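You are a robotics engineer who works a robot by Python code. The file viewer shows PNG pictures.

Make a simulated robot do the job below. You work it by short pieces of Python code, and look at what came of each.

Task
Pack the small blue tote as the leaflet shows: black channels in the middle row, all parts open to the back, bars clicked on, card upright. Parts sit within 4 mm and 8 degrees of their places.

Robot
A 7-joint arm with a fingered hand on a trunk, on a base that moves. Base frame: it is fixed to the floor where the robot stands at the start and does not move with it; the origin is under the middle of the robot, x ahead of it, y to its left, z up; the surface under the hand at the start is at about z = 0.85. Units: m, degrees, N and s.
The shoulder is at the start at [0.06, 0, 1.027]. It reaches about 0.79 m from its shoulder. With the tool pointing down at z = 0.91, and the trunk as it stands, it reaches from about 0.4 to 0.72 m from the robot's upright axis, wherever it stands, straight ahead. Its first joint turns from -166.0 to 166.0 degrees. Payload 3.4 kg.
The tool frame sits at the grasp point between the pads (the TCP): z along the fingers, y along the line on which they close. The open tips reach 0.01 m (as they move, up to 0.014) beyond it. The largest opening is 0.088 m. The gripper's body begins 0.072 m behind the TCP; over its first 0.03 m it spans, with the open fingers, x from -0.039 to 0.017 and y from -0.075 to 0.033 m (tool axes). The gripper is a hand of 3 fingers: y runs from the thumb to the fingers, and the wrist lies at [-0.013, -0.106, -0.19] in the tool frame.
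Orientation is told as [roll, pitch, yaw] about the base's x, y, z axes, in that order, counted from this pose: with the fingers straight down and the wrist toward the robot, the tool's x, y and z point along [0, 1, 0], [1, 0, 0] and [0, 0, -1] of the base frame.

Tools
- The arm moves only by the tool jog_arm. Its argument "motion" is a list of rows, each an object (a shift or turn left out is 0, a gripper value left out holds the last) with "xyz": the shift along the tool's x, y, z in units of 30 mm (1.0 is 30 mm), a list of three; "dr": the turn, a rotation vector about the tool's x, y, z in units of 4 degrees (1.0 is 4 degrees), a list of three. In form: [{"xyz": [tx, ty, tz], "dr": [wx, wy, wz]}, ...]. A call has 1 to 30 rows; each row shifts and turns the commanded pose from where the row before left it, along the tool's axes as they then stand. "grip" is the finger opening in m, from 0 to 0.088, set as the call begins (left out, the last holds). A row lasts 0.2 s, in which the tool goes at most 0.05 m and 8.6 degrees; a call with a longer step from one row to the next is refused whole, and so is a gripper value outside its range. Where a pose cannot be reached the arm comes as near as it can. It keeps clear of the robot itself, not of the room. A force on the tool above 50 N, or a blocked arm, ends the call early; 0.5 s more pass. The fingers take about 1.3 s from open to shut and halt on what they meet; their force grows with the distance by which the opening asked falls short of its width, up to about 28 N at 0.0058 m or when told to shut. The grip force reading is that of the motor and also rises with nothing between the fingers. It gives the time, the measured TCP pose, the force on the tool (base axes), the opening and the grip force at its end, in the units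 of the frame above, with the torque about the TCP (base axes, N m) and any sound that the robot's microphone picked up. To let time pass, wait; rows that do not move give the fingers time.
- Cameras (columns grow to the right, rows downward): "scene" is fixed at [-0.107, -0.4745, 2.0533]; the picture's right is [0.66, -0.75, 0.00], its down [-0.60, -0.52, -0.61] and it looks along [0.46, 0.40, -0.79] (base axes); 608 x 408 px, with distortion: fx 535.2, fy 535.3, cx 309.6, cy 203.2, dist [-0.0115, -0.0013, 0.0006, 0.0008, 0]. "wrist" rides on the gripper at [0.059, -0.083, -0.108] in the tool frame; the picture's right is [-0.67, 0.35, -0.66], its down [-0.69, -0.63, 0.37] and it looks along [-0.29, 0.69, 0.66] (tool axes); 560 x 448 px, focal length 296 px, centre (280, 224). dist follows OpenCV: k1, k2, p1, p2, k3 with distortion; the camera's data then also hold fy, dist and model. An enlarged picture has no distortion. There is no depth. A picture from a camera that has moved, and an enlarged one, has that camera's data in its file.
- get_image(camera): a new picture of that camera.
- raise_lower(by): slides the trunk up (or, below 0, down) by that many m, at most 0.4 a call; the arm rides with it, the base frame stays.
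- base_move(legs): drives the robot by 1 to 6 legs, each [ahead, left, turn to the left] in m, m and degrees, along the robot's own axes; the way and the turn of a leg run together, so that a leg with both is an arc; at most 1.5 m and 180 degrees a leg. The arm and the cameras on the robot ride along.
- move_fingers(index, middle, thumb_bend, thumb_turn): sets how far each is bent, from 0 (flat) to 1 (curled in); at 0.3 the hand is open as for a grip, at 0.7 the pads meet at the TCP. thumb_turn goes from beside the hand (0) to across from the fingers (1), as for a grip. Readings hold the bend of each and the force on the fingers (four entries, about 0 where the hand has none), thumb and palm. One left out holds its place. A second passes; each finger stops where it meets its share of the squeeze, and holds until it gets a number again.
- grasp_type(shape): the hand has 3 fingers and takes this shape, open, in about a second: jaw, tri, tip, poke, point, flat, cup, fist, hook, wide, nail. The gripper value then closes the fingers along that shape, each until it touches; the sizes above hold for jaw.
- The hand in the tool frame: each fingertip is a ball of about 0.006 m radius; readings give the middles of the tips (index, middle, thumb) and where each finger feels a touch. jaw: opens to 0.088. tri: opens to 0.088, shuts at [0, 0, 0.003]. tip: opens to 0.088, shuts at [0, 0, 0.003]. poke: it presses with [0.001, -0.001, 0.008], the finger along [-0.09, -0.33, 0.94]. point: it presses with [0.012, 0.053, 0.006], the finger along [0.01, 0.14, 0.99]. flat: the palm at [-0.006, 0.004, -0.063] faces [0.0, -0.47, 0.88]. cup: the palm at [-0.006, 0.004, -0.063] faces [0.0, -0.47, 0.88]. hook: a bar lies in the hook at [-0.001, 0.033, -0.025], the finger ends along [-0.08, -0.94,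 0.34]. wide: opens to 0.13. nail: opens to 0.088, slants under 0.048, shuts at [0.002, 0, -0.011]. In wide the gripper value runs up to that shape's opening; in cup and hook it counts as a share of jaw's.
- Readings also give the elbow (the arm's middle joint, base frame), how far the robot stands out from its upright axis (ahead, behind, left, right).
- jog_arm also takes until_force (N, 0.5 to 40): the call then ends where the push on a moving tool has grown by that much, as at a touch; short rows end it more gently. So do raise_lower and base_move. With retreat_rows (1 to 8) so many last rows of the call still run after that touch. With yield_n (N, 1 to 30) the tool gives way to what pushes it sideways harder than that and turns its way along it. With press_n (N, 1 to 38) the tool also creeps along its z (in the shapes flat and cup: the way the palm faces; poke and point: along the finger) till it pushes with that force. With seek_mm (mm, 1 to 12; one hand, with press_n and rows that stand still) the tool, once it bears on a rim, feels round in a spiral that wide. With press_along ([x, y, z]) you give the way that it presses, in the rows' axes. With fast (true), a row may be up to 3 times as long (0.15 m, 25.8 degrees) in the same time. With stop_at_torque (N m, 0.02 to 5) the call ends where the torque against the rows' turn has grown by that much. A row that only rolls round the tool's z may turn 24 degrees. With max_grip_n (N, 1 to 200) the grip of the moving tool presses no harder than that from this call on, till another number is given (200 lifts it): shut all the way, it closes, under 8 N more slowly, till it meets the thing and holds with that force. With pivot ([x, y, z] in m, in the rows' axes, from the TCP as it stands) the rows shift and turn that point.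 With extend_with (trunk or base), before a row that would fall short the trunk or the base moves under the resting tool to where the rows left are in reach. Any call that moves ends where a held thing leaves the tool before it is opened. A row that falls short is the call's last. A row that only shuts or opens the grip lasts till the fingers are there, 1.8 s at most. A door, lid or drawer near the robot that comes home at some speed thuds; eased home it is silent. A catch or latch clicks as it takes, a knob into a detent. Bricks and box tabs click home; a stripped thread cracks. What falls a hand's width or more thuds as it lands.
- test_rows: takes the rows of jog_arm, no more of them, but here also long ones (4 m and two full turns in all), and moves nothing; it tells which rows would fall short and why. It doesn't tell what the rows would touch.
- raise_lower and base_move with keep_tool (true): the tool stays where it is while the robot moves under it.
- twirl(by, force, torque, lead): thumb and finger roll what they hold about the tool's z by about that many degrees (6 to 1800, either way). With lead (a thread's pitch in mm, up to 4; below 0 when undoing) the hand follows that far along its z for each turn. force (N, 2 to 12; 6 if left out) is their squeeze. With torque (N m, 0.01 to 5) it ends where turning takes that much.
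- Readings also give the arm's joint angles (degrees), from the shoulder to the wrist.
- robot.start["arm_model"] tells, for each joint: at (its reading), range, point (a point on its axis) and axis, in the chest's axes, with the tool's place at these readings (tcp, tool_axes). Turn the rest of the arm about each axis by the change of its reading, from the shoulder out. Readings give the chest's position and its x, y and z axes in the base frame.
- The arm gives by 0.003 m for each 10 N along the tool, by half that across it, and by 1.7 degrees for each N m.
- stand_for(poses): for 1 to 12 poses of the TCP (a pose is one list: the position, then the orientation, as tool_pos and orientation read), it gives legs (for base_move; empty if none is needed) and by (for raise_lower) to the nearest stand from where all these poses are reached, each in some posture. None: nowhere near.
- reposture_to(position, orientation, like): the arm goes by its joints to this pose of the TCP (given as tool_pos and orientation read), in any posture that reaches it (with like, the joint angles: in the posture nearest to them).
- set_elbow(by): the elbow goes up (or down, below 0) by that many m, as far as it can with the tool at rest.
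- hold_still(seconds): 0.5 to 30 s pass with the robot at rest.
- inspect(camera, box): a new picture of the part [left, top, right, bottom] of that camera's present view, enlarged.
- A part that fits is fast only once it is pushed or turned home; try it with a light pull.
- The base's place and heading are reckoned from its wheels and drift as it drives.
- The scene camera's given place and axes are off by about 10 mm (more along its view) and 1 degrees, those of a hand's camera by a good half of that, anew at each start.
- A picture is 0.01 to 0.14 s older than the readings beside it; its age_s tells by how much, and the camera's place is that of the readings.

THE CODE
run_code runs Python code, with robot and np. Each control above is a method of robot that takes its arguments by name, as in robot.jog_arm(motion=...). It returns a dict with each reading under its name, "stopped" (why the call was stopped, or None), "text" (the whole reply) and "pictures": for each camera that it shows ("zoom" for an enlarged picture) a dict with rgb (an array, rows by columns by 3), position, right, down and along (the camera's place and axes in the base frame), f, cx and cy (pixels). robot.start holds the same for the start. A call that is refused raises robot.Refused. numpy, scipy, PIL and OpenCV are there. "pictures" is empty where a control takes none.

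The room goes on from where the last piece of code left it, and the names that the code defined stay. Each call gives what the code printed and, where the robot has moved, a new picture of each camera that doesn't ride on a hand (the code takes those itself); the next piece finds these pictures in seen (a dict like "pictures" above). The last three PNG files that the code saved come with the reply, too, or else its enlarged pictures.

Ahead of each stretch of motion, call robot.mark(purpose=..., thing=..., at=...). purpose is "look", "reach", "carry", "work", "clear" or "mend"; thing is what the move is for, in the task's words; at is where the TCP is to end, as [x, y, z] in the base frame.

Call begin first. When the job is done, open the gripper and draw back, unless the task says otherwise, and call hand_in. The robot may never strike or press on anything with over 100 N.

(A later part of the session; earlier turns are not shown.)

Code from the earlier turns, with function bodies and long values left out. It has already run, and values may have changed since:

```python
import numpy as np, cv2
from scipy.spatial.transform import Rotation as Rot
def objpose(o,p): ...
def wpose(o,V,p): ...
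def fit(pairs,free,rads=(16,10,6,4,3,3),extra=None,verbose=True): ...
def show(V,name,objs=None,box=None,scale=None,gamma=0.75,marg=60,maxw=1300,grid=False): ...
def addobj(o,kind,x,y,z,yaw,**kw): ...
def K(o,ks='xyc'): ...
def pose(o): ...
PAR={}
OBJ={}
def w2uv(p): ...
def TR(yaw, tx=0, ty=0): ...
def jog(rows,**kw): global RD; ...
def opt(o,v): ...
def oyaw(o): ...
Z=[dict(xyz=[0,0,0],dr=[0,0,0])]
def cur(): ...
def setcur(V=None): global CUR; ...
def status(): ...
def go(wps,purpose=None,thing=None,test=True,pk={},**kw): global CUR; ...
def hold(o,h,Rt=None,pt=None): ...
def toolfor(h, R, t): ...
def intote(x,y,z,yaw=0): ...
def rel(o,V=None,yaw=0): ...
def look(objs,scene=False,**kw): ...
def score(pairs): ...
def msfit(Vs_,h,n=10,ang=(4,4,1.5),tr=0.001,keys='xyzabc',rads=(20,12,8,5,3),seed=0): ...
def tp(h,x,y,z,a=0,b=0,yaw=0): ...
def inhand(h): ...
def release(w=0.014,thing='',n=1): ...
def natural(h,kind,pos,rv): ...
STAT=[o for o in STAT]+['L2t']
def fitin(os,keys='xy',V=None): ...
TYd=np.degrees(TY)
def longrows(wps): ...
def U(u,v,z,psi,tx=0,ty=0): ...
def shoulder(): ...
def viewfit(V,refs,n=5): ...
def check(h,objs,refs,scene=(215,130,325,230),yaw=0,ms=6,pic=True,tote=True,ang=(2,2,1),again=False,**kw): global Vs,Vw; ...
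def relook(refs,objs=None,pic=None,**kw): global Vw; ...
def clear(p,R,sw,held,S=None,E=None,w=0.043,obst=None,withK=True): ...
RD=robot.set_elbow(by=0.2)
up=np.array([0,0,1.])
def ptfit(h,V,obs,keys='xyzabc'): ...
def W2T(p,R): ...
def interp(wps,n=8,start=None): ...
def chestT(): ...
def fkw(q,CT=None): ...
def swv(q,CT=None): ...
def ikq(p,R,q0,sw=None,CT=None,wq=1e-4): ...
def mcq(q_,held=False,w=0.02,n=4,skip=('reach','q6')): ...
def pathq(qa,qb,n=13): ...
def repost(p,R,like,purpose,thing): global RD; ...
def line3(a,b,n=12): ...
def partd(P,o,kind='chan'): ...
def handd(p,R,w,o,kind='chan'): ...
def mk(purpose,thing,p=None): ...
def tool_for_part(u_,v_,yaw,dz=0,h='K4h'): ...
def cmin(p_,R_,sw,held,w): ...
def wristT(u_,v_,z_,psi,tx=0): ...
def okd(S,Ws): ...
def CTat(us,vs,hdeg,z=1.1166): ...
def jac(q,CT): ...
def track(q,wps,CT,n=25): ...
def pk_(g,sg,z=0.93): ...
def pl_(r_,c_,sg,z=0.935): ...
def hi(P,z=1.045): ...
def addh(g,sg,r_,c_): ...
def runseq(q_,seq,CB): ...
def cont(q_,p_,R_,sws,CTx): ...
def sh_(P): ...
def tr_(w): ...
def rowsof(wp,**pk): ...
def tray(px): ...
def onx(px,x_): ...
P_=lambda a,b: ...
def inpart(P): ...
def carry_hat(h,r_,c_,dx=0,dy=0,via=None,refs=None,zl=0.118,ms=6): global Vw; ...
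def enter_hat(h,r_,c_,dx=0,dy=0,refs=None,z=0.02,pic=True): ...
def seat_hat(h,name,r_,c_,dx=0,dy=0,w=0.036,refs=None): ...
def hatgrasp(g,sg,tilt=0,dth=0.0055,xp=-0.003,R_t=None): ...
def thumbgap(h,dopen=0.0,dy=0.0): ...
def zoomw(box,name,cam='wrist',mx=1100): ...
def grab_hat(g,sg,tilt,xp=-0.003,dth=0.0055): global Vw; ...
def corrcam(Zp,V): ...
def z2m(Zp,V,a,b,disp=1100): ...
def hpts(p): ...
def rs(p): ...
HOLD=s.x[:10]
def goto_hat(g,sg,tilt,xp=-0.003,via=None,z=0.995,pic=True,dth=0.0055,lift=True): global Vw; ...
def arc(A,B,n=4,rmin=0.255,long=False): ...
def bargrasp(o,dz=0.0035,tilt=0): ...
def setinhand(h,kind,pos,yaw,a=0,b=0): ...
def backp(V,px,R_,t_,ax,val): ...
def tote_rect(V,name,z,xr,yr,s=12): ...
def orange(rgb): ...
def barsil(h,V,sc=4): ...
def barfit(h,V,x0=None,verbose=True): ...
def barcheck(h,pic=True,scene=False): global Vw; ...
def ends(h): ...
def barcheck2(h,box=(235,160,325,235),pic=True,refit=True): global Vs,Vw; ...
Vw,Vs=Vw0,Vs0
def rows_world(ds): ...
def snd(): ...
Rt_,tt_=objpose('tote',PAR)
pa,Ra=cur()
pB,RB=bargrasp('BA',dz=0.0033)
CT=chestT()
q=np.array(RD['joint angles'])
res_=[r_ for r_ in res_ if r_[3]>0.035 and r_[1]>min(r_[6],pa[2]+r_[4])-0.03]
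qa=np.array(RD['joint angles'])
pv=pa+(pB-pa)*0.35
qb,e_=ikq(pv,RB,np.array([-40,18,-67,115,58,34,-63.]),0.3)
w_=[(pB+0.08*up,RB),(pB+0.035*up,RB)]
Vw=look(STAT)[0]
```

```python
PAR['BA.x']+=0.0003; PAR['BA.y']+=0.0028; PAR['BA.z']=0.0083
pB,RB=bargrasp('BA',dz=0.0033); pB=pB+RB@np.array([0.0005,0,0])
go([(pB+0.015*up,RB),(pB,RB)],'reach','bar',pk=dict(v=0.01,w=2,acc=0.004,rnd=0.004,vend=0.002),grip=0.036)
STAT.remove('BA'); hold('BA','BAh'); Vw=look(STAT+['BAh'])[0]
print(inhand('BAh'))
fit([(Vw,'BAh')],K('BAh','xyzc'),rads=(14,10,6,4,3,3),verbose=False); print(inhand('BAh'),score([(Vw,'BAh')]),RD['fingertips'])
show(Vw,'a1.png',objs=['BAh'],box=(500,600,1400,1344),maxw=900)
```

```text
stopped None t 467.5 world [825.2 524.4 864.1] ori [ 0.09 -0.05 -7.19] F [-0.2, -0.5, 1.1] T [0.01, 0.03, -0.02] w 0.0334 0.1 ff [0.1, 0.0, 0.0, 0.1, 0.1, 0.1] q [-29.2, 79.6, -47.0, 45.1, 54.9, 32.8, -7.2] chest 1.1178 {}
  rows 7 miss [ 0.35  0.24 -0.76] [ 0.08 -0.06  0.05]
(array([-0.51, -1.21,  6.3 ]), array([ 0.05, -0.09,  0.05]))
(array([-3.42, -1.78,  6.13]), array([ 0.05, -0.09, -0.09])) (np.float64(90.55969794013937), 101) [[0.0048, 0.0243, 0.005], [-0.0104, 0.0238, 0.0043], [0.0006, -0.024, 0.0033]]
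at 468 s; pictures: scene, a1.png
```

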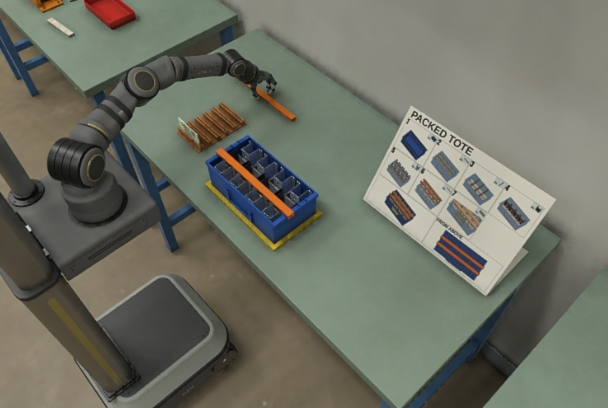

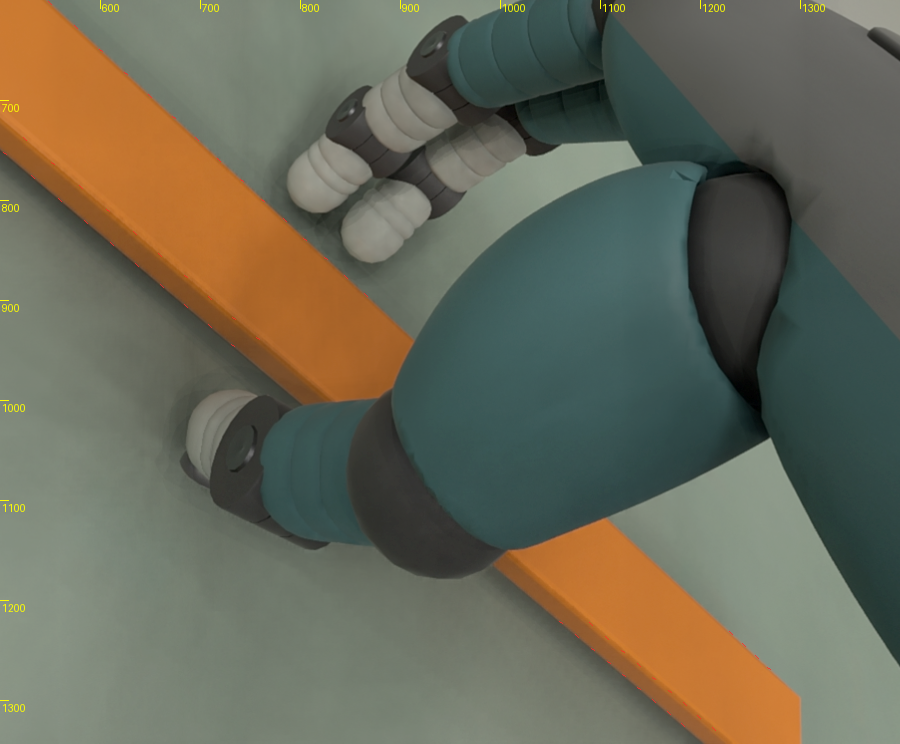

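```python
mk('reach','bar')
jog(Z,grip=0.0,max_grip_n=8.5)
pa,Ra=cur(); pt,Rt=tp('BAh',0.0245,-0.003,0.132)
pm=pa+(pt-pa)*0.4; pm[2]=pt[2]
w_=[(pa+0.015*up,Ra),(pa+0.06*up,Ra),(pm,Rt),(pt,Rt),tp('BAh',0.0245,-0.003,0.117)]
go(w_,'carry','bar',pk=dict(v=0.03,w=5,acc=0.007,rnd=0.025,vend=0.002))
BREF=['tote','G4t','G2t','G7t','G6t','G3t','G8t','B1t']
barcheck2('BAh');
```

```text
stopped None t 469.0 world [825.2 524.4 863.8] ori [ 0.08 -0.03 -7.2 ] F [-0.1, 0.9, 0.0] T [0.02, 0.01, -0.01] w 0.0145 8.6 ff [6.1, 2.6, 0.1, 0.0, 8.8, 0.0] q [-29.2, 79.6, -47.0, 45.1, 54.9, 32.7, -7.2] chest 1.1178 {'mean force': [-0.01, 0.01, -0.14], 'touch': [[0.0043, 0.0091, 0.0031], [-0.009, 0.0078, 0.0039], [-0.0001, -0.0117, 0.003]]}
stopped None t 474.1 world [535.8 225.3 972.9] ori [ 0.21 -0.14 -7.28] F [0.7, 0.0, 0.3] T [-0.04, -0.03, -0.03] w 0.0148 8.8 ff [6.5, 2.7, 0.1, 0.0, 9.1, 0.1] q [-2.5, 25.5, -45.4, 114.9, 76.4, 39.1, -95.0] chest 1.1176 {'touch': [[0.0054, 0.0078, 0.004], [-0.0087, 0.0086, 0.0033], [0.0004, -0.0117, 0.0017]]}
  rows 23 miss [ 0.17 -1.06 -0.43] [ 0.09 -0.11 -0.12]
scores [131. 146.] [60. 65.] [78. 96.] [78. 98.]
bar [ 25.28  -4.4  116.28] [0.2  0.14 1.19] left hook [ 22.2 144.2 116.8] right hook [  28.4 -153.   115.8] in hand [-3.68 -1.3   6.61] [ 0.35  0.05 -1.39]
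at 474 s; pictures: scene, a2.png, a1.png
```

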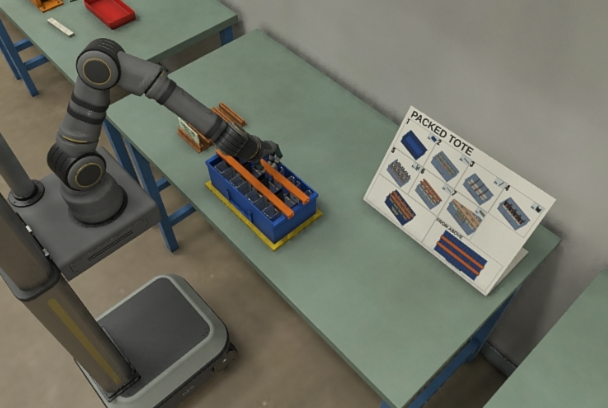

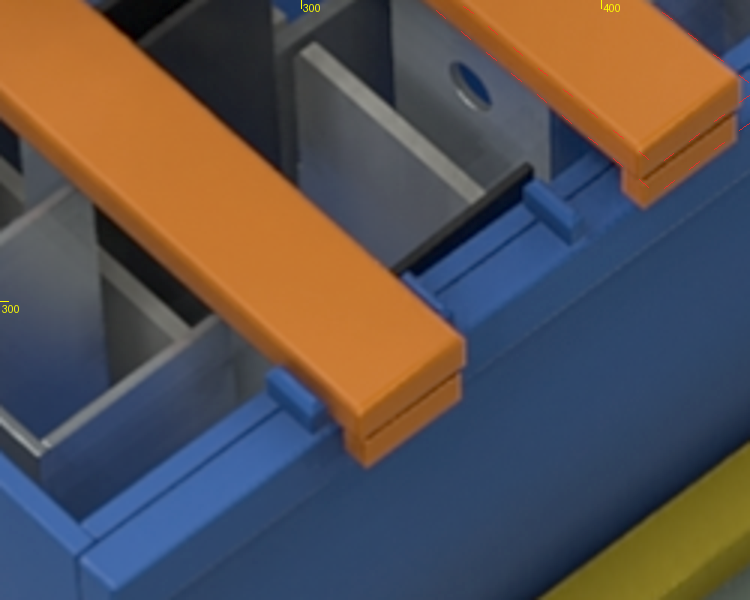

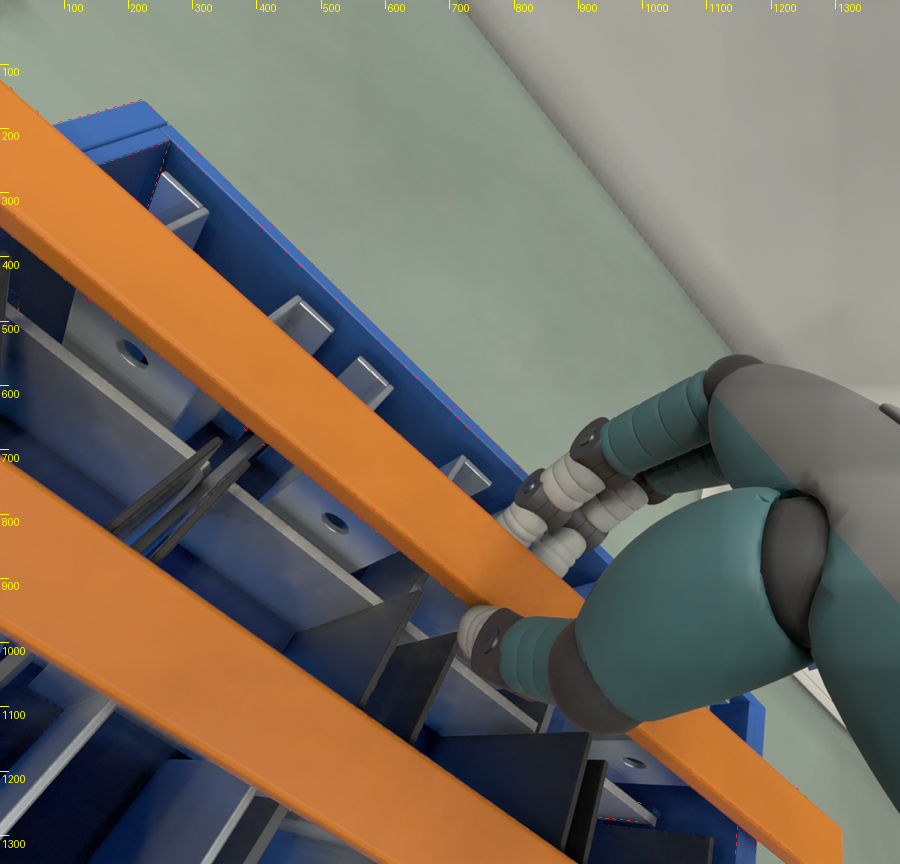

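```python
go([tp('BAh',0.0247,-0.003,0.113,yaw=0.05),tp('BAh',0.0247,-0.003,0.1095,yaw=0.05)],'carry','bar',pk=dict(v=0.002,w=0.4,acc=0.0015,rnd=0.0005,vend=0.001))
BOX2=(245,155,335,230)
def showend(h): show(Vs,'a2.png',objs=[h],box=(180,170,480,420),maxw=900)
barcheck2('BAh',box=BOX2,pic=False); showend('BAh')
```

```text
stopped None t 476.0 world [536.3 226.1 967.9] ori [ 0.09 -0.15 -8.07] F [0.3, -1.2, -1.2] T [0.02, 0.03, -0.01] w 0.0135 8.7 ff [6.5, 2.6, 0.0, 0.0, 9.1, 0.0] q [-2.5, 25.7, -44.7, 115.9, 78.2, 37.8, -95.9] chest 1.1176 {'touch': [[0.0055, 0.0082, 0.0037], [-0.0099, 0.0087, 0.003], [-0.0003, -0.0121, 0.0032]]}
  rows 6 miss [ 0.83 -0.53  1.57] [0.15 0.17 0.36]
scores [116. 132.] [58. 65.] [78. 95.] [74. 95.]
bar [ 24.61  -2.9  110.74] [ 0.49  0.09 -0.16] left hook [ 25.  145.7 112. ] right hook [  24.2 -151.5  109.5] in hand [-4.26 -1.22  6.66] [ 0.27  0.47 -0.99]
at 476 s; pictures: scene, a2.png
```

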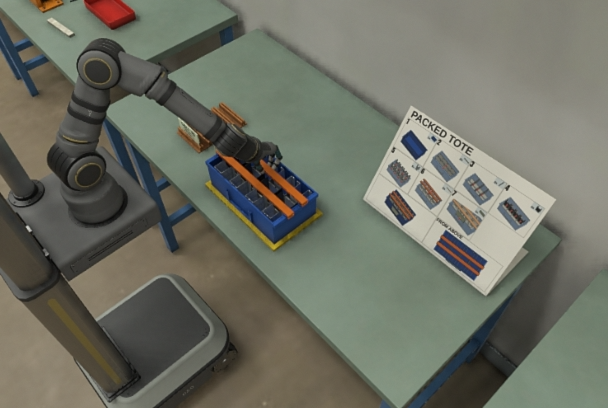

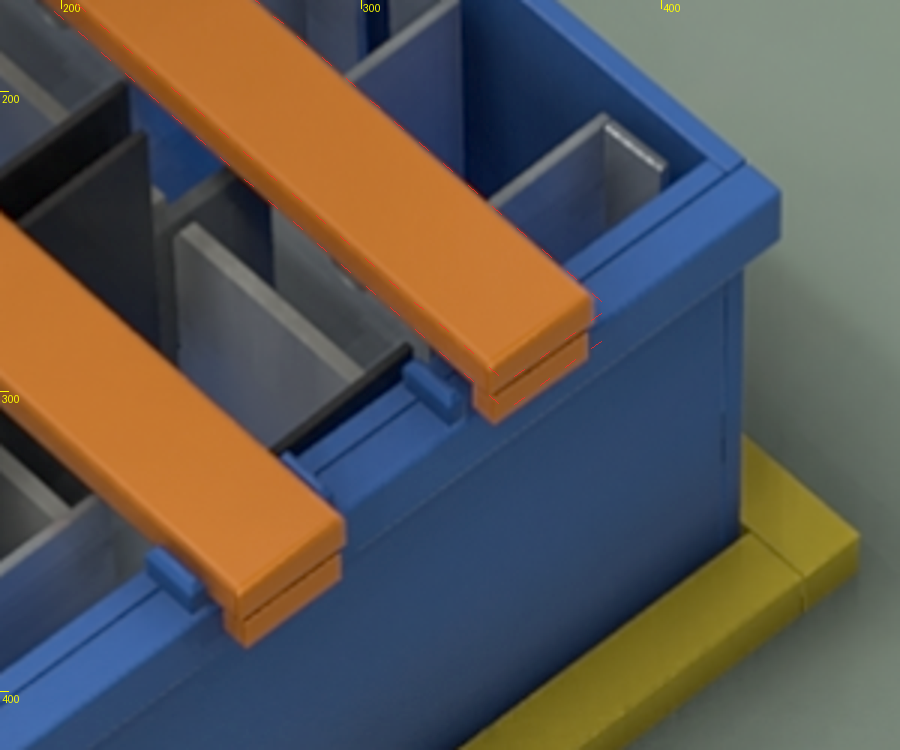

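```python
r=go([tp('BAh',0.0247,-0.003,0.108),tp('BAh',0.0247,-0.003,0.0975)],'carry','bar',pk=dict(v=0.0015,w=0.3,acc=0.001,rnd=0.0005,vend=0.001),until_force=3)
status()
barcheck2('BAh',box=BOX2,pic=False); showend('BAh')
```

```text
stopped stopped in row 9: the force on the tool changed by as much as was asked; the commanded pose now lies on the row's line, as far along as the tool got t 478.3 world [534.9 227.7 957.2] ori [-0.65 -0.23 -8.14] F [1.6, -1.1, 1.8] T [0.0, 0.01, 0.0] w 0.0139 7.9 ff [7.1, 2.9, 0.0, 0.0, 9.3, 0.0] q [-1.8, 26.5, -43.4, 116.7, 81.1, 36.5, -99.2] chest 1.1176 {'touch': [[0.0045, 0.0085, 0.0041], [-0.01, 0.0088, 0.0028], [0.0006, -0.0106, 0.0019]], 'stopped in row 9': "the force on the tool changed by as much as was asked; the commanded pose now lies on the row's line, as far along as the tool got"}
  rows 10 miss [-0.56  0.39  2.84] [-0.2   0.07 -0.06]
stopped stopped in row 9: the force on the tool changed by as much as was asked; the commanded pose now lies on the row's line, as far along as the tool got t 478.3 world [534.9 227.7 957.2] ori [-0.65 -0.23 -8.14] F [1.6, -1.1, 1.8] T [0.0, 0.01, 0.0] w 0.0139 7.9 ff [7.1, 2.9, 0.0, 0.0, 9.3, 0.0] q [-1.8, 26.5, -43.4, 116.7, 81.1, 36.5, -99.2] chest 1.1176 {'touch': [[0.0045, 0.0085, 0.0041], [-0.01, 0.0088, 0.0028], [0.0006, -0.0106, 0.0019]], 'stopped in row 9': "the force on the tool changed by as much as was asked; the commanded pose now lies on the row's line, as far along as the tool got"}
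scores [114. 127.] [58. 64.] [ 79. 100.] [ 81. 101.]
bar [ 24.53  -2.5  101.27] [ 0.72 -0.41  0.41] left hook [ 23.5 146.1 103.1] right hook [  25.6 -151.1   99.4] in hand [-4.47 -1.05  6.36] [-0.13  1.42 -1.54]
at 478 s; pictures: scene, a2.png
```

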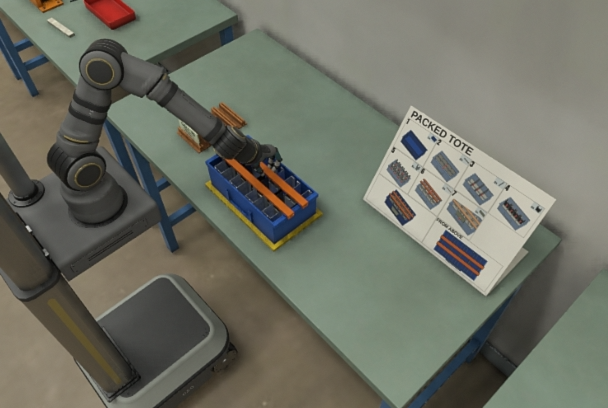

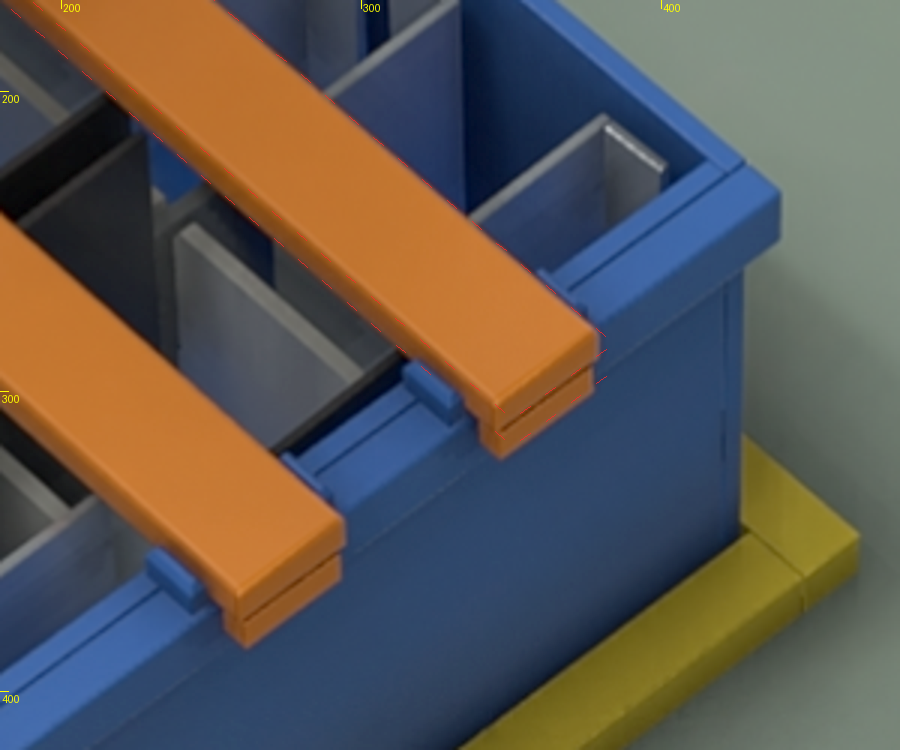

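```python
import inspect as _i
im=robot.get_image(camera='wrist')['pictures']['wrist']['rgb']
from PIL import Image
Image.fromarray(im).resize((1120,896),Image.LANCZOS).save('a1.png')
z=robot.inspect(camera='scene',box=[195,120,335,250])['pictures']['zoom']['rgb']
Image.fromarray(z).save('a2.png')
```

```text
at 478 s; pictures: a1.png, a2.png
```

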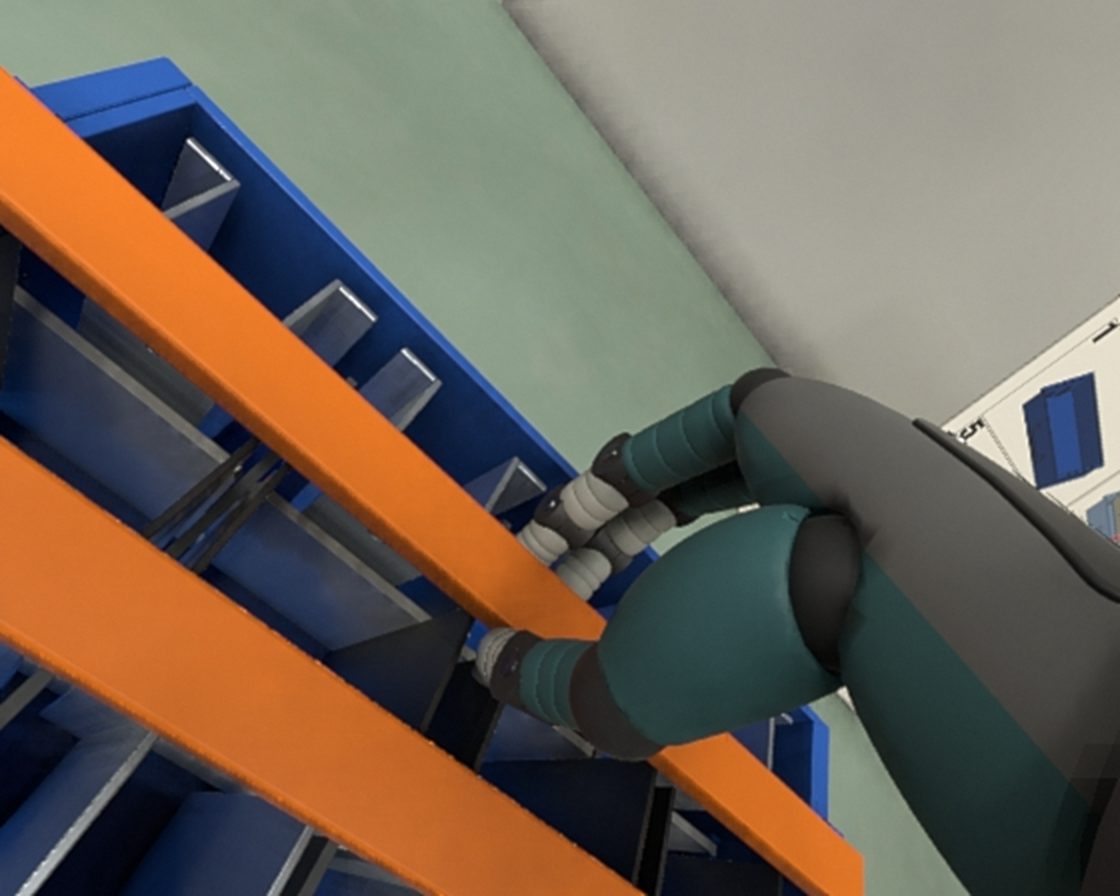

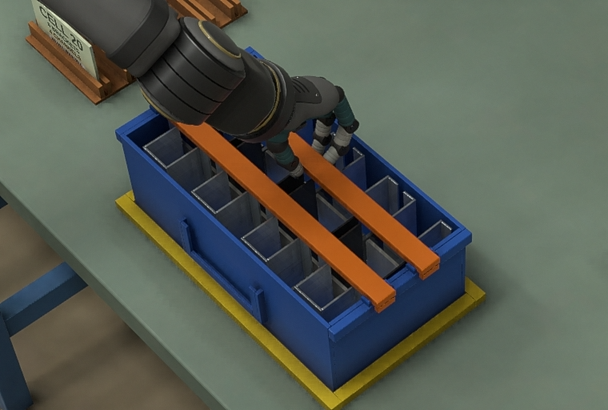

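```python
p=cur()[0] if isinstance(cur(),tuple) else None
mk('work','bar',np.array([0.535,0.2277,0.955]))
jog(rows_world([-0.0007*up]*9+[np.zeros(3)]*2),grip=0.0,max_grip_n=18,until_force=10); snd(); setcur()
barcheck2('BAh',box=BOX2,pic=False); showend('BAh')
```

```text
stopped None t 480.6 world [535.9 227.2 955.4] ori [-0.58 -0.43 -8.25] F [0.6, 0.6, 9.7] T [-0.01, -0.03, -0.03] w 0.0125 18.3 ff [13.0, 6.3, 0.1, 0.0, 19.2, 0.0] q [-1.3, 27.0, -42.9, 116.6, 82.2, 36.4, -100.1] chest 1.1159 {'mean force': [-0.45, 0.37, 9.42], 'touch': [[0.006, 0.0086, 0.0046], [-0.0089, 0.0093, 0.0034], [-0.0005, -0.0108, 0.0019]], 'heard': 'snap'}
{'heard': 'snap'} ['heard: snap']
scores [114. 128.] [58. 63.] [76. 98.] [ 79. 100.]
bar [25.19 -2.34 99.68] [ 0.84 -0.69  0.66] left hook [ 23.5 146.2 101.8] right hook [  26.9 -150.9   97.5] in hand [-4.08 -0.63  5.77] [-0.21  1.54 -1.87]
at 481 s; pictures: scene, a2.png
```

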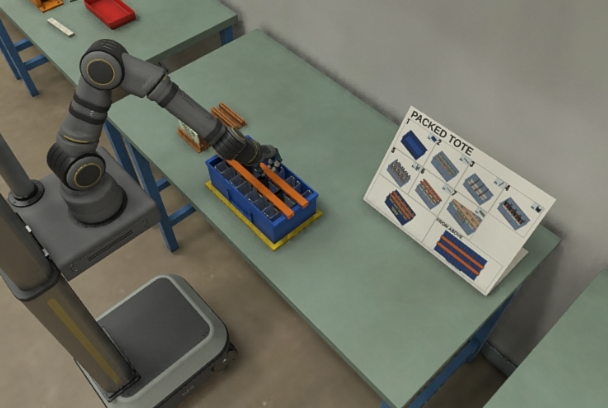

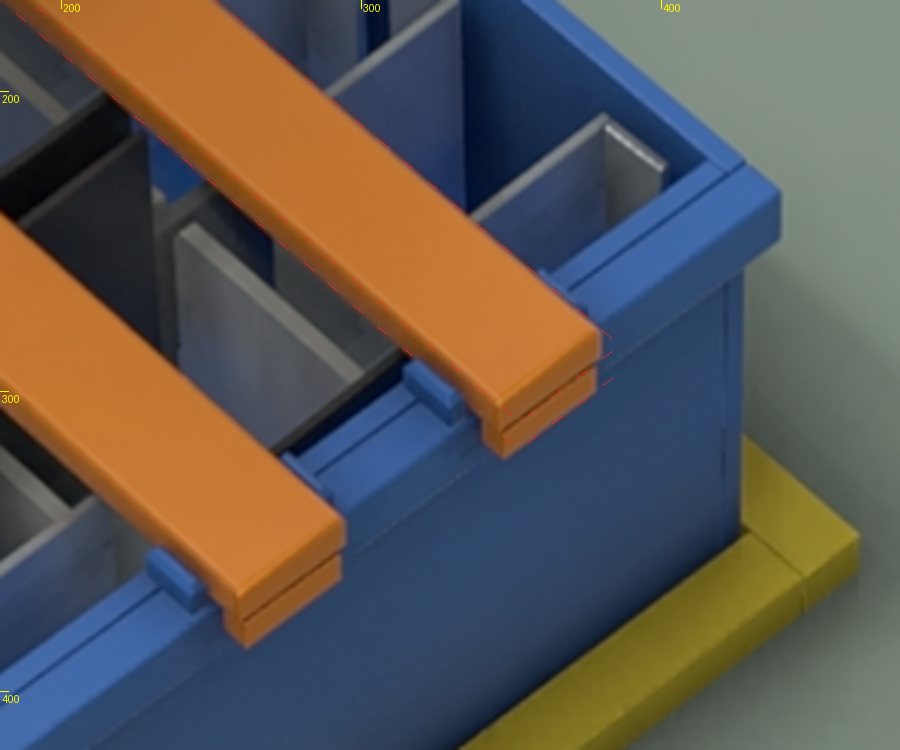

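```python
mk('work','bar',np.array([0.5359,0.2272,0.9575]))
jog(rows_world([0.0006*up]*9+[np.zeros(3)]*3),until_force=17); snd(); setcur()
```

```text
stopped None t 483.2 world [535.9 227.  956.3] ori [-0.56 -0.27 -8.13] F [0.6, 1.0, -1.7] T [0.02, -0.04, -0.04] w 0.0122 18.1 ff [12.7, 5.6, 0.0, 0.1, 17.4, 0.0] q [-1.5, 26.6, -43.1, 116.7, 81.3, 36.4, -99.4] chest 1.1166 {'mean force': [0.62, 0.7, -1.39], 'touch': [[0.0061, 0.0087, 0.0031], [-0.0087, 0.0085, 0.0025], [0.0001, -0.0114, 0.0021]]}
{} []
at 483 s; pictures: scene
```

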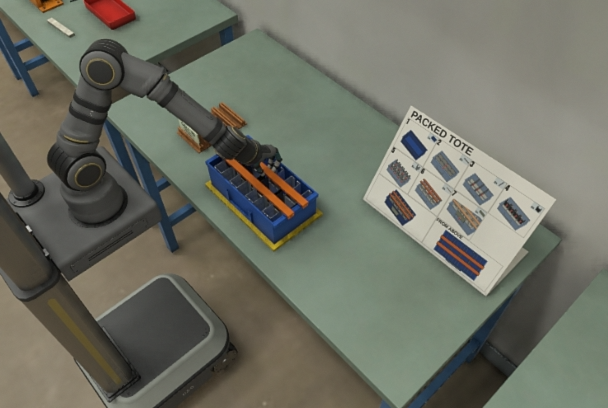

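```python
jog(rows_world([0.0006*up]*5+[np.zeros(3)]*3),until_force=7); snd(); setcur()
barcheck2('BAh',box=BOX2,pic=False); showend('BAh')
```

```text
stopped None t 485.1 world [536.  226.9 957. ] ori [-0.52 -0.15 -8.24] F [0.0, -1.4, -7.2] T [-0.03, -0.05, -0.01] w 0.0119 17.9 ff [11.5, 4.9, 0.0, 0.0, 16.1, 0.0] q [-1.6, 26.4, -43.2, 116.7, 80.9, 36.4, -99.0] chest 1.1166 {'mean force': [0.29, -0.49, -7.54], 'touch': [[0.0061, 0.0078, 0.0042], [-0.0094, 0.0091, 0.0031], [0.0009, -0.0106, 0.0024]]}
{} []
scores [113. 127.] [57. 65.] [78. 97.] [ 81. 101.]
bar [ 24.43  -3.27 100.96] [ 0.29 -0.43  0.34] left hook [ 23.5 145.3 101.7] right hook [  25.3 -151.9  100.2] in hand [-4.93 -1.46  6.68] [-0.22  0.96 -1.48]
at 485 s; pictures: scene, a2.png
```

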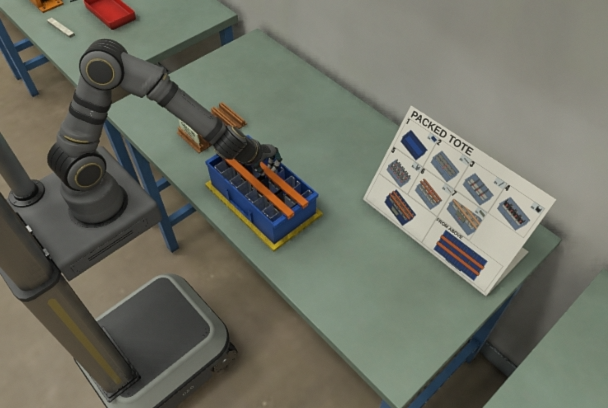

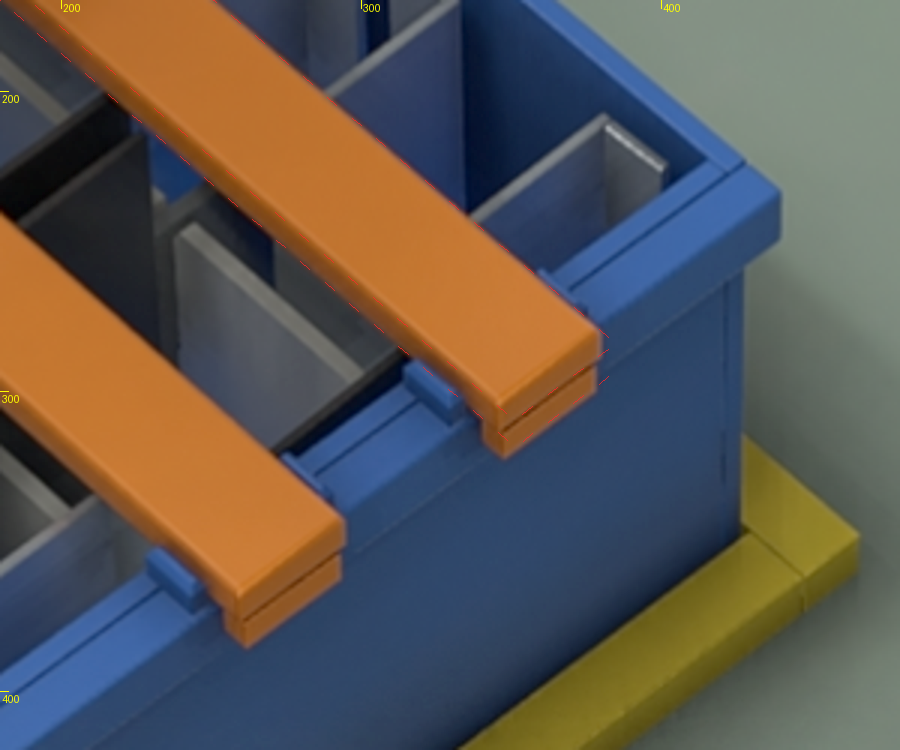

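```python
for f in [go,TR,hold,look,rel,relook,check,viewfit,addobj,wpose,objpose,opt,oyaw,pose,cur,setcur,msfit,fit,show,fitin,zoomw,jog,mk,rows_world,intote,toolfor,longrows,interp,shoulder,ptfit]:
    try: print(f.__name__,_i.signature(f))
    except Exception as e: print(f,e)
print(type(HOLD),list(HOLD)[:40])
for h in list(HOLD):
    try: print(h,inhand(h))
    except Exception as e: print(h,e)
z=robot.inspect(camera='scene',box=[165,95,265,175])['pictures']['zoom']['rgb']; Image.fromarray(z).save('a1.png')
z=robot.inspect(camera='scene',box=[205,175,295,245])['pictures']['zoom']['rgb']; Image.fromarray(z).save('a2.png')
```

```text
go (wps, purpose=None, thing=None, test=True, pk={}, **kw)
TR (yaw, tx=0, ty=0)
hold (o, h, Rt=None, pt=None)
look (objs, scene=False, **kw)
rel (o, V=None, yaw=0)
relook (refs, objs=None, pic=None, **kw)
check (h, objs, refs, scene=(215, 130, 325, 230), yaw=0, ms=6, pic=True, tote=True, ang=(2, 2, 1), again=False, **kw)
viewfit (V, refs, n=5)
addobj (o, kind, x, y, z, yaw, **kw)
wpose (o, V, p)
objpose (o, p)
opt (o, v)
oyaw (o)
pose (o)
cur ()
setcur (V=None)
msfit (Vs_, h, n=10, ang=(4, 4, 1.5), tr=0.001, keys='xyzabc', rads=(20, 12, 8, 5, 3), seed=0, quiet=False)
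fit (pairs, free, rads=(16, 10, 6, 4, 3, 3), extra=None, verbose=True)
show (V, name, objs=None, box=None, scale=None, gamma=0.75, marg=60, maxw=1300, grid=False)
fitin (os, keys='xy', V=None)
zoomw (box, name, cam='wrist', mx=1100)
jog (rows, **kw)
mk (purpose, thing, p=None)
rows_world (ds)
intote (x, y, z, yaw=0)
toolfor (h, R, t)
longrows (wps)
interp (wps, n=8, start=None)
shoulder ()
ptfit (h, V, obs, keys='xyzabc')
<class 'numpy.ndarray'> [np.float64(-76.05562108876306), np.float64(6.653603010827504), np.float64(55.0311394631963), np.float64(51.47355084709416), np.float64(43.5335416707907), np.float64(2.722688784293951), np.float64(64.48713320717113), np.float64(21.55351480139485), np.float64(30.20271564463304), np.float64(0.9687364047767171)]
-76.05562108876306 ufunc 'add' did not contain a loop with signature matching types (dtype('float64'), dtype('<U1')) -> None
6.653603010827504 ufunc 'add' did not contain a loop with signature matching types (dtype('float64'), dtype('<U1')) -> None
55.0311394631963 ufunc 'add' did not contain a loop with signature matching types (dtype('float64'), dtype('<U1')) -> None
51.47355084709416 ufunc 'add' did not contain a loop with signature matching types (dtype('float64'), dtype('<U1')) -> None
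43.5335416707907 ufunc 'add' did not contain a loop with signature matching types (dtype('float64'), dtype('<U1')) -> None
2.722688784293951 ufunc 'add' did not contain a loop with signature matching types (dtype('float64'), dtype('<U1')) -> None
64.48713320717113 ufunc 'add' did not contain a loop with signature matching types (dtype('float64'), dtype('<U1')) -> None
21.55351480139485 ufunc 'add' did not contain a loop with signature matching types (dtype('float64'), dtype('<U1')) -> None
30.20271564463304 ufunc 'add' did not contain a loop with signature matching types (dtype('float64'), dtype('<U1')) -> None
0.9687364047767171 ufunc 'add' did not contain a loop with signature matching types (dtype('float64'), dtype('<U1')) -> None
at 485 s; pictures: a1.png, a2.png
```

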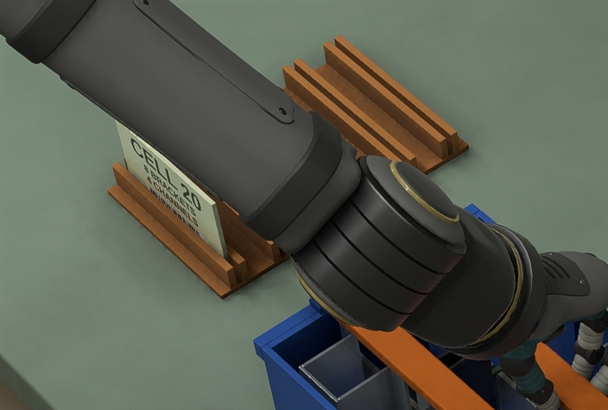

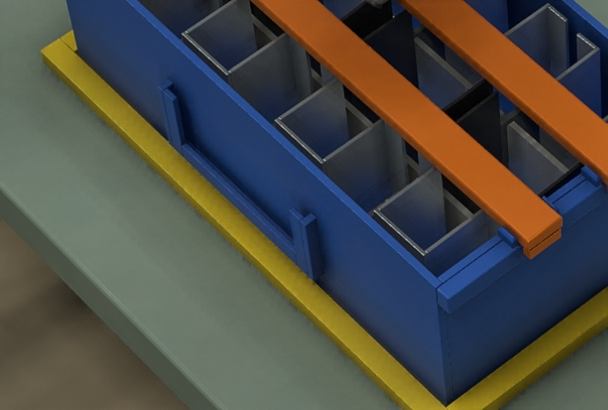

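```python
names=sorted({k.split('.')[0] for k in PAR})
print([n for n in names if n.endswith('h') or n.endswith('h2')])
for h in [n for n in names if n.endswith('h')]:
    try: print(h,inhand(h))
    except Exception as e: print(h,e)
G=[k for k,v in globals().items() if isinstance(v,dict) and 'card' in v]
print(G)
for g in G:
    v=globals()[g]['card']; print(g,type(v), str(v)[:600])
print(pose('card'),oyaw('card'),opt('card',[0,0,0.058]),w2uv(opt('card',[0,0,0.058])))
print(cur(), TYd)
print(TR(0,0).round(3),TR(0,-6).round(3))
```

```text
['BAh', 'BBh', 'C1h', 'C2h', 'C3h', 'G1h', 'G2h', 'G3h', 'G4h', 'G5h', 'G6h', 'G7h', 'G8h', 'K1h', 'K2h', 'K3h', 'K4h', 'L1h', 'L2h', 'tfh']
BAh (array([-4.93, -1.46,  6.68]), array([-0.22,  0.96, -1.48]))
BBh (array([-5.31, -2.19,  7.4 ]), array([0.34, 1.66, 0.52]))
C1h (array([-1.26, -5.69, 50.07]), array([5.24, 1.39, 2.9 ]))
C2h (array([-1.91, -7.03, 49.85]), array([6.67, 0.02, 2.69]))
C3h (array([-1.98, -4.81, 52.96]), array([ 4.9 ,  0.74, -5.69]))
G1h (array([-1.81, -2.05, 84.15]), array([ 1.17,  0.77, 89.09]))
G2h (array([-1.55, -4.37, 84.07]), array([  3.7 ,  -0.23, -89.52]))
G3h (array([-2.48,  0.43, 82.54]), array([-0.94,  0.97, 90.16]))
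G4h (array([ 1.09, 14.91, 78.57]), array([ -8.82, -10.93, -88.8 ]))
G5h (array([-3.64, 18.  , 77.87]), array([-11.54,  10.75,  87.64]))
G6h (array([-1.17,  1.43, 81.19]), array([ -0.13,  -3.1 , -89.84]))
G7h (array([ 1.34, 13.24, 76.92]), array([ -6.94,  -9.3 , -88.83]))
G8h (array([-2.03, 16.06, 77.47]), array([-9.19, 11.18, 89.06]))
K1h (array([-7.16, -1.08, 77.35]), array([-0.58, -0.55, 88.66]))
K2h (array([-2.27, -0.5 , 83.49]), array([12.17,  0.27, -2.99]))
K3h (array([ 2.94,  0.9 , 86.08]), array([10.67,  2.52, -1.38]))
K4h (array([-66.49,  -9.09,  43.55]), array([ 49.63, -33.39, -88.82]))
L1h (array([-14.26,  -8.4 ,  50.07]), array([7.31, 2.32, 0.36]))
L2h (array([-16.43,  -8.07,  50.28]), array([6.95, 0.02, 1.12]))
tfh 'tfh.x'
['OBJ']
OBJ <class 'dict'> {'kind': 'card'}
[534.8  557.27   6.     0.     0.03  -7.16] -7.1643802250832875 [0.5348 0.5573 0.9142] [0.4622 0.6188 0.9142]
(array([0.5355, 0.2277, 0.9578]), array([[ 0.1429,  0.9897,  0.002 ],
       [ 0.9897, -0.1429, -0.0117],
       [-0.0113,  0.0036, -0.9999]])) -7.065940833124104
[[ 0.  1.  0.]
 [ 1.  0.  0.]
 [ 0.  0. -1.]] [[ 0.     0.995  0.105]
 [ 1.     0.     0.   ]
 [ 0.     0.105 -0.995]]
at 485 s; pictures: none, as the robot has not moved
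```

```python
Rg=TR(oyaw('card'),-6)
top=opt('card',[0,0,0.058])
def cardgrip(depth,dz=0):
    # tip contact centre in tool frame
    c=np.array([-0.001,-0.0005,0.003])
    return opt('card',[0,0,0.058-depth+dz])-Rg@c,Rg
A=(cur()[0]+np.array([0,0,0.035]),cur()[1])
B=cardgrip(0.006,0.035)
B1=(np.array([B[0][0],B[0][1],0.985]),B[1])
wps=[A]+arc((A[0]+[0,0,0.01],A[1]),B1,3,0.255)+[B1,B]
for w in wps: print(w2uv(w[0]).round(3))
print(tr_(wps))
print(tr_(wps+[cardgrip(0.006)]))
natural('CDh','card',[-1,-0.5+(-5.4),3+51.7],[6,0,0]); print(inhand('CDh'))
P=tp('CDh',-0.078,0,0.075)
print(w2uv(P[0]), np.degrees(Rot.from_matrix(P[1]@TR(TYd).T).as_rotvec()))
L=hi(cardgrip(0.006),1.035)
w2=[L]+arc(L,hi(P,1.035),3,0.255)+[hi(P,1.035),P,tp('CDh',-0.078,0,0.05)]
for w in w2: print(w2uv(w[0]).round(3))
print(tr_(wps+[cardgrip(0.006)]+w2))
```

```text
[0.503 0.292 0.993]
[0.493 0.374 0.998]
[0.483 0.456 0.994]
[0.484 0.539 0.989]
[0.462 0.62  0.985]
[0.462 0.62  0.946]
every row is in reach
every row is in reach
(array([-1. , -5.9, 54.7]), array([6., 0., 0.]))
[0.3996 0.2911 0.9802] [-0.7206 -5.9543 -0.0175]
[0.462 0.62  1.035]
[0.488 0.543 1.035]
[0.481 0.441 1.035]
[0.438 0.356 1.035]
[0.4   0.291 1.035]
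[0.4   0.291 0.98 ]
[0.4   0.291 0.955]
every row is in reach
at 485 s; pictures: scene
```

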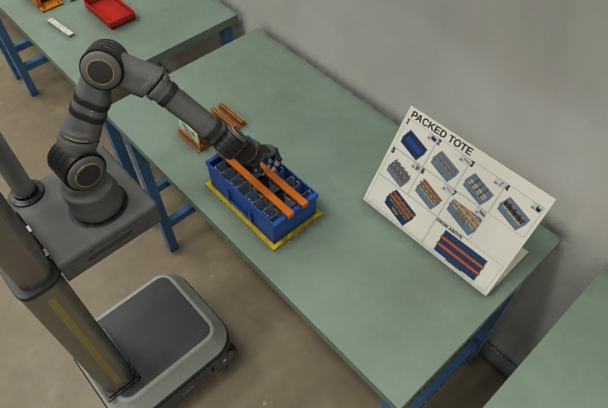

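```python
release(0.032,'bar')
addobj('B2t',OBJ['B1t']['kind'],*intote(0.0243,0,0.0995)[1][:2],0.0995,oyaw('tote')); PAR['B2t.c']=PAR['tote.c']
print(pose('B2t'),pose('B1t'))
if 'B2t' not in STAT: STAT.append('B2t')
A=(cur()[0]+np.array([0,0,0.03]),cur()[1])
wps=[A]+arc((A[0]+[0,0,0.015],A[1]),B1,3,0.255)+[B1,B]
r=go(wps,'reach','card')
Vw,Vs=look(STAT,scene=(165,95,335,250))
show(Vw,'a1.png',objs=['card','rack'],maxw=1000); show(Vs,'a2.png',objs=['B1t','B2t','card'],maxw=1100)
```

```text
stopped None t 487.2 world [536.  227.3 956.7] ori [-0.54 -0.15 -8.25] F [0.5, 0.1, 0.5] T [0.02, 0.01, -0.02] w 0.0312 0.0 ff [0.0, 0.1, 0.1, 0.0, 0.0, 0.0] q [-1.6, 26.5, -43.1, 116.6, 81.0, 36.4, -99.1] chest 1.1166 {'mean force': [0.1, -0.04, -0.94]}
[533.59 226.17  99.5    0.     0.    -7.08] [485.23 232.24  99.5    0.     0.    -7.08]
stopped None t 491.6 world [534.1 557.7 950. ] ori [ 0.1  -6.1  -7.11] F [0.2, -0.1, 0.1] T [0.01, 0.03, 0.02] w 0.0314 0.1 ff [0.0, 0.0, 0.0, 0.0, 0.0, 0.1] q [80.6, -20.6, 104.0, 142.7, 6.6, -6.5, 24.5] chest 1.1164 {}
  rows 14 miss [-1.08 -0.52  3.69] [ 0.09 -0.11  0.06]
at 492 s; pictures: scene, a1.png, a2.png
```

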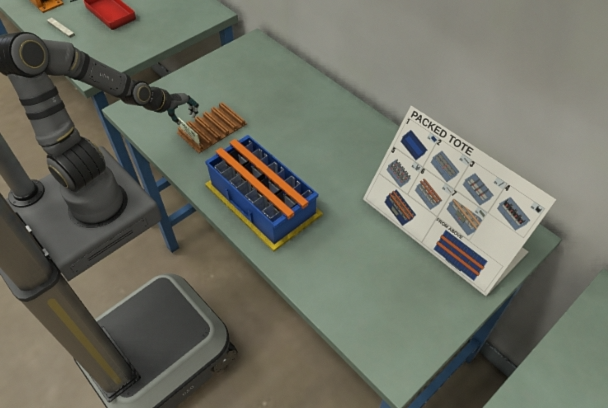

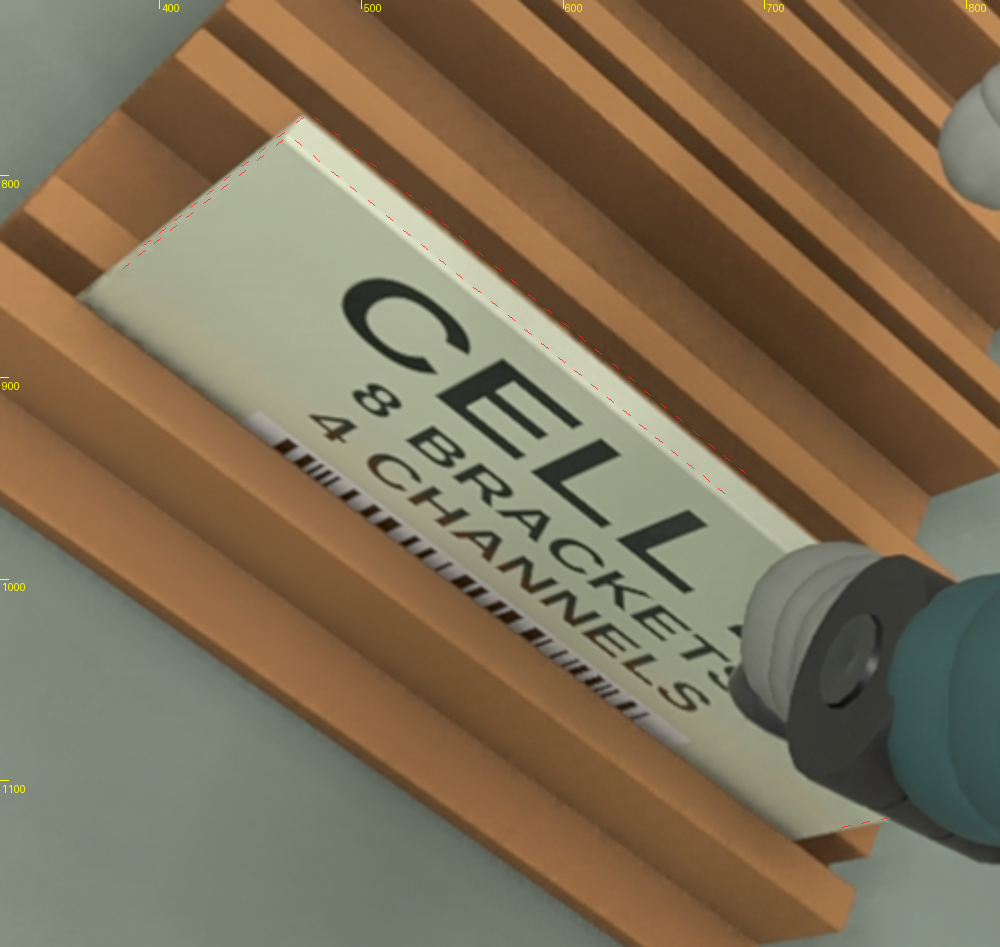

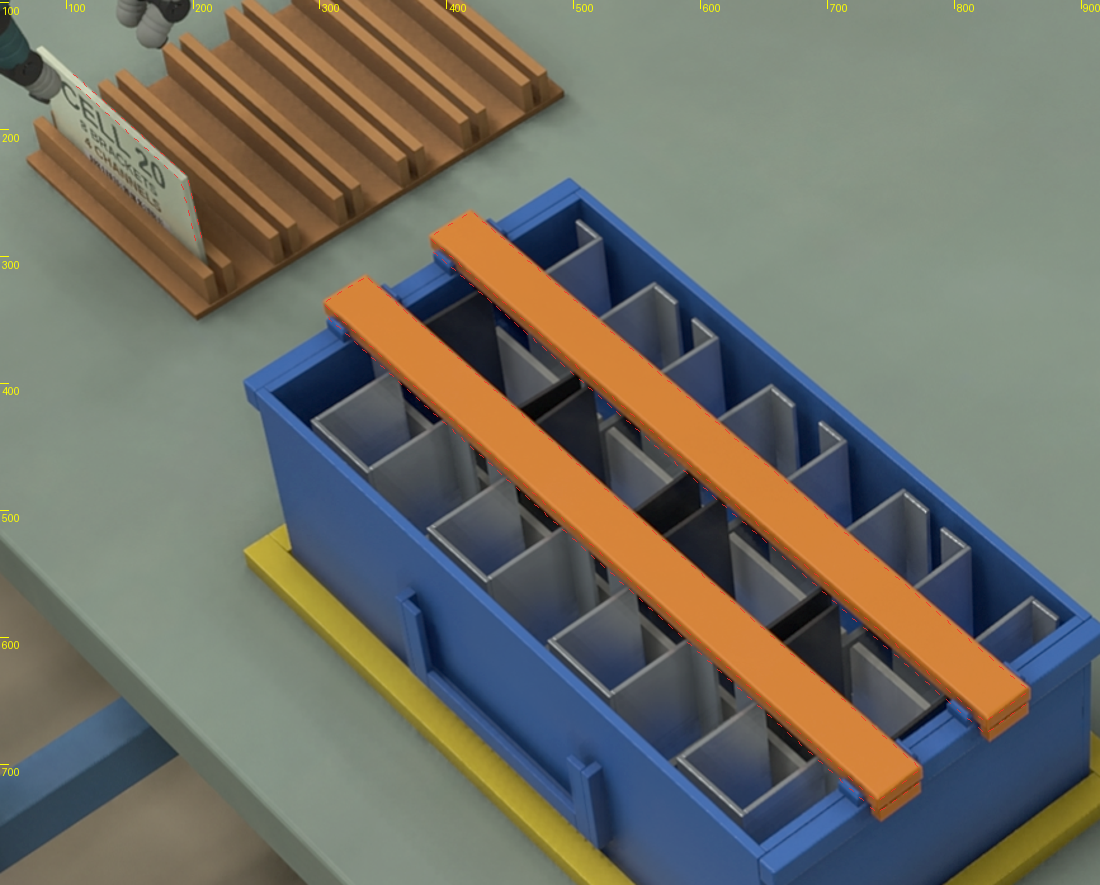

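```python
print(cur()[0]*1000)
old=pose('card').copy()
fit([(Vs,'card')],K('card','xy'),rads=(5,3,3),verbose=False); print(pose('card')-old)
viewfit(Vw,['card','rack','tote']); setcur(Vw); print(cur()[0]*1000,np.degrees(Rot.from_matrix(cur()[1]@Rg.T).as_rotvec()))
print(score([(Vw,'card')]),score([(Vw,'rack')]))
show(Vw,'a1.png',objs=['card','rack'],box=(0,300,1300,1344),maxw=1000)
```

```text
[534.0746 557.7224 949.955 ]
[-0.07 -0.15  0.    0.    0.    0.  ]
[534.4637 557.1319 950.1528] [ 0.0667 -0.111   0.0777]
(np.float64(44.148267589648356), 53) (0, 0)
at 492 s; pictures: a1.png
```

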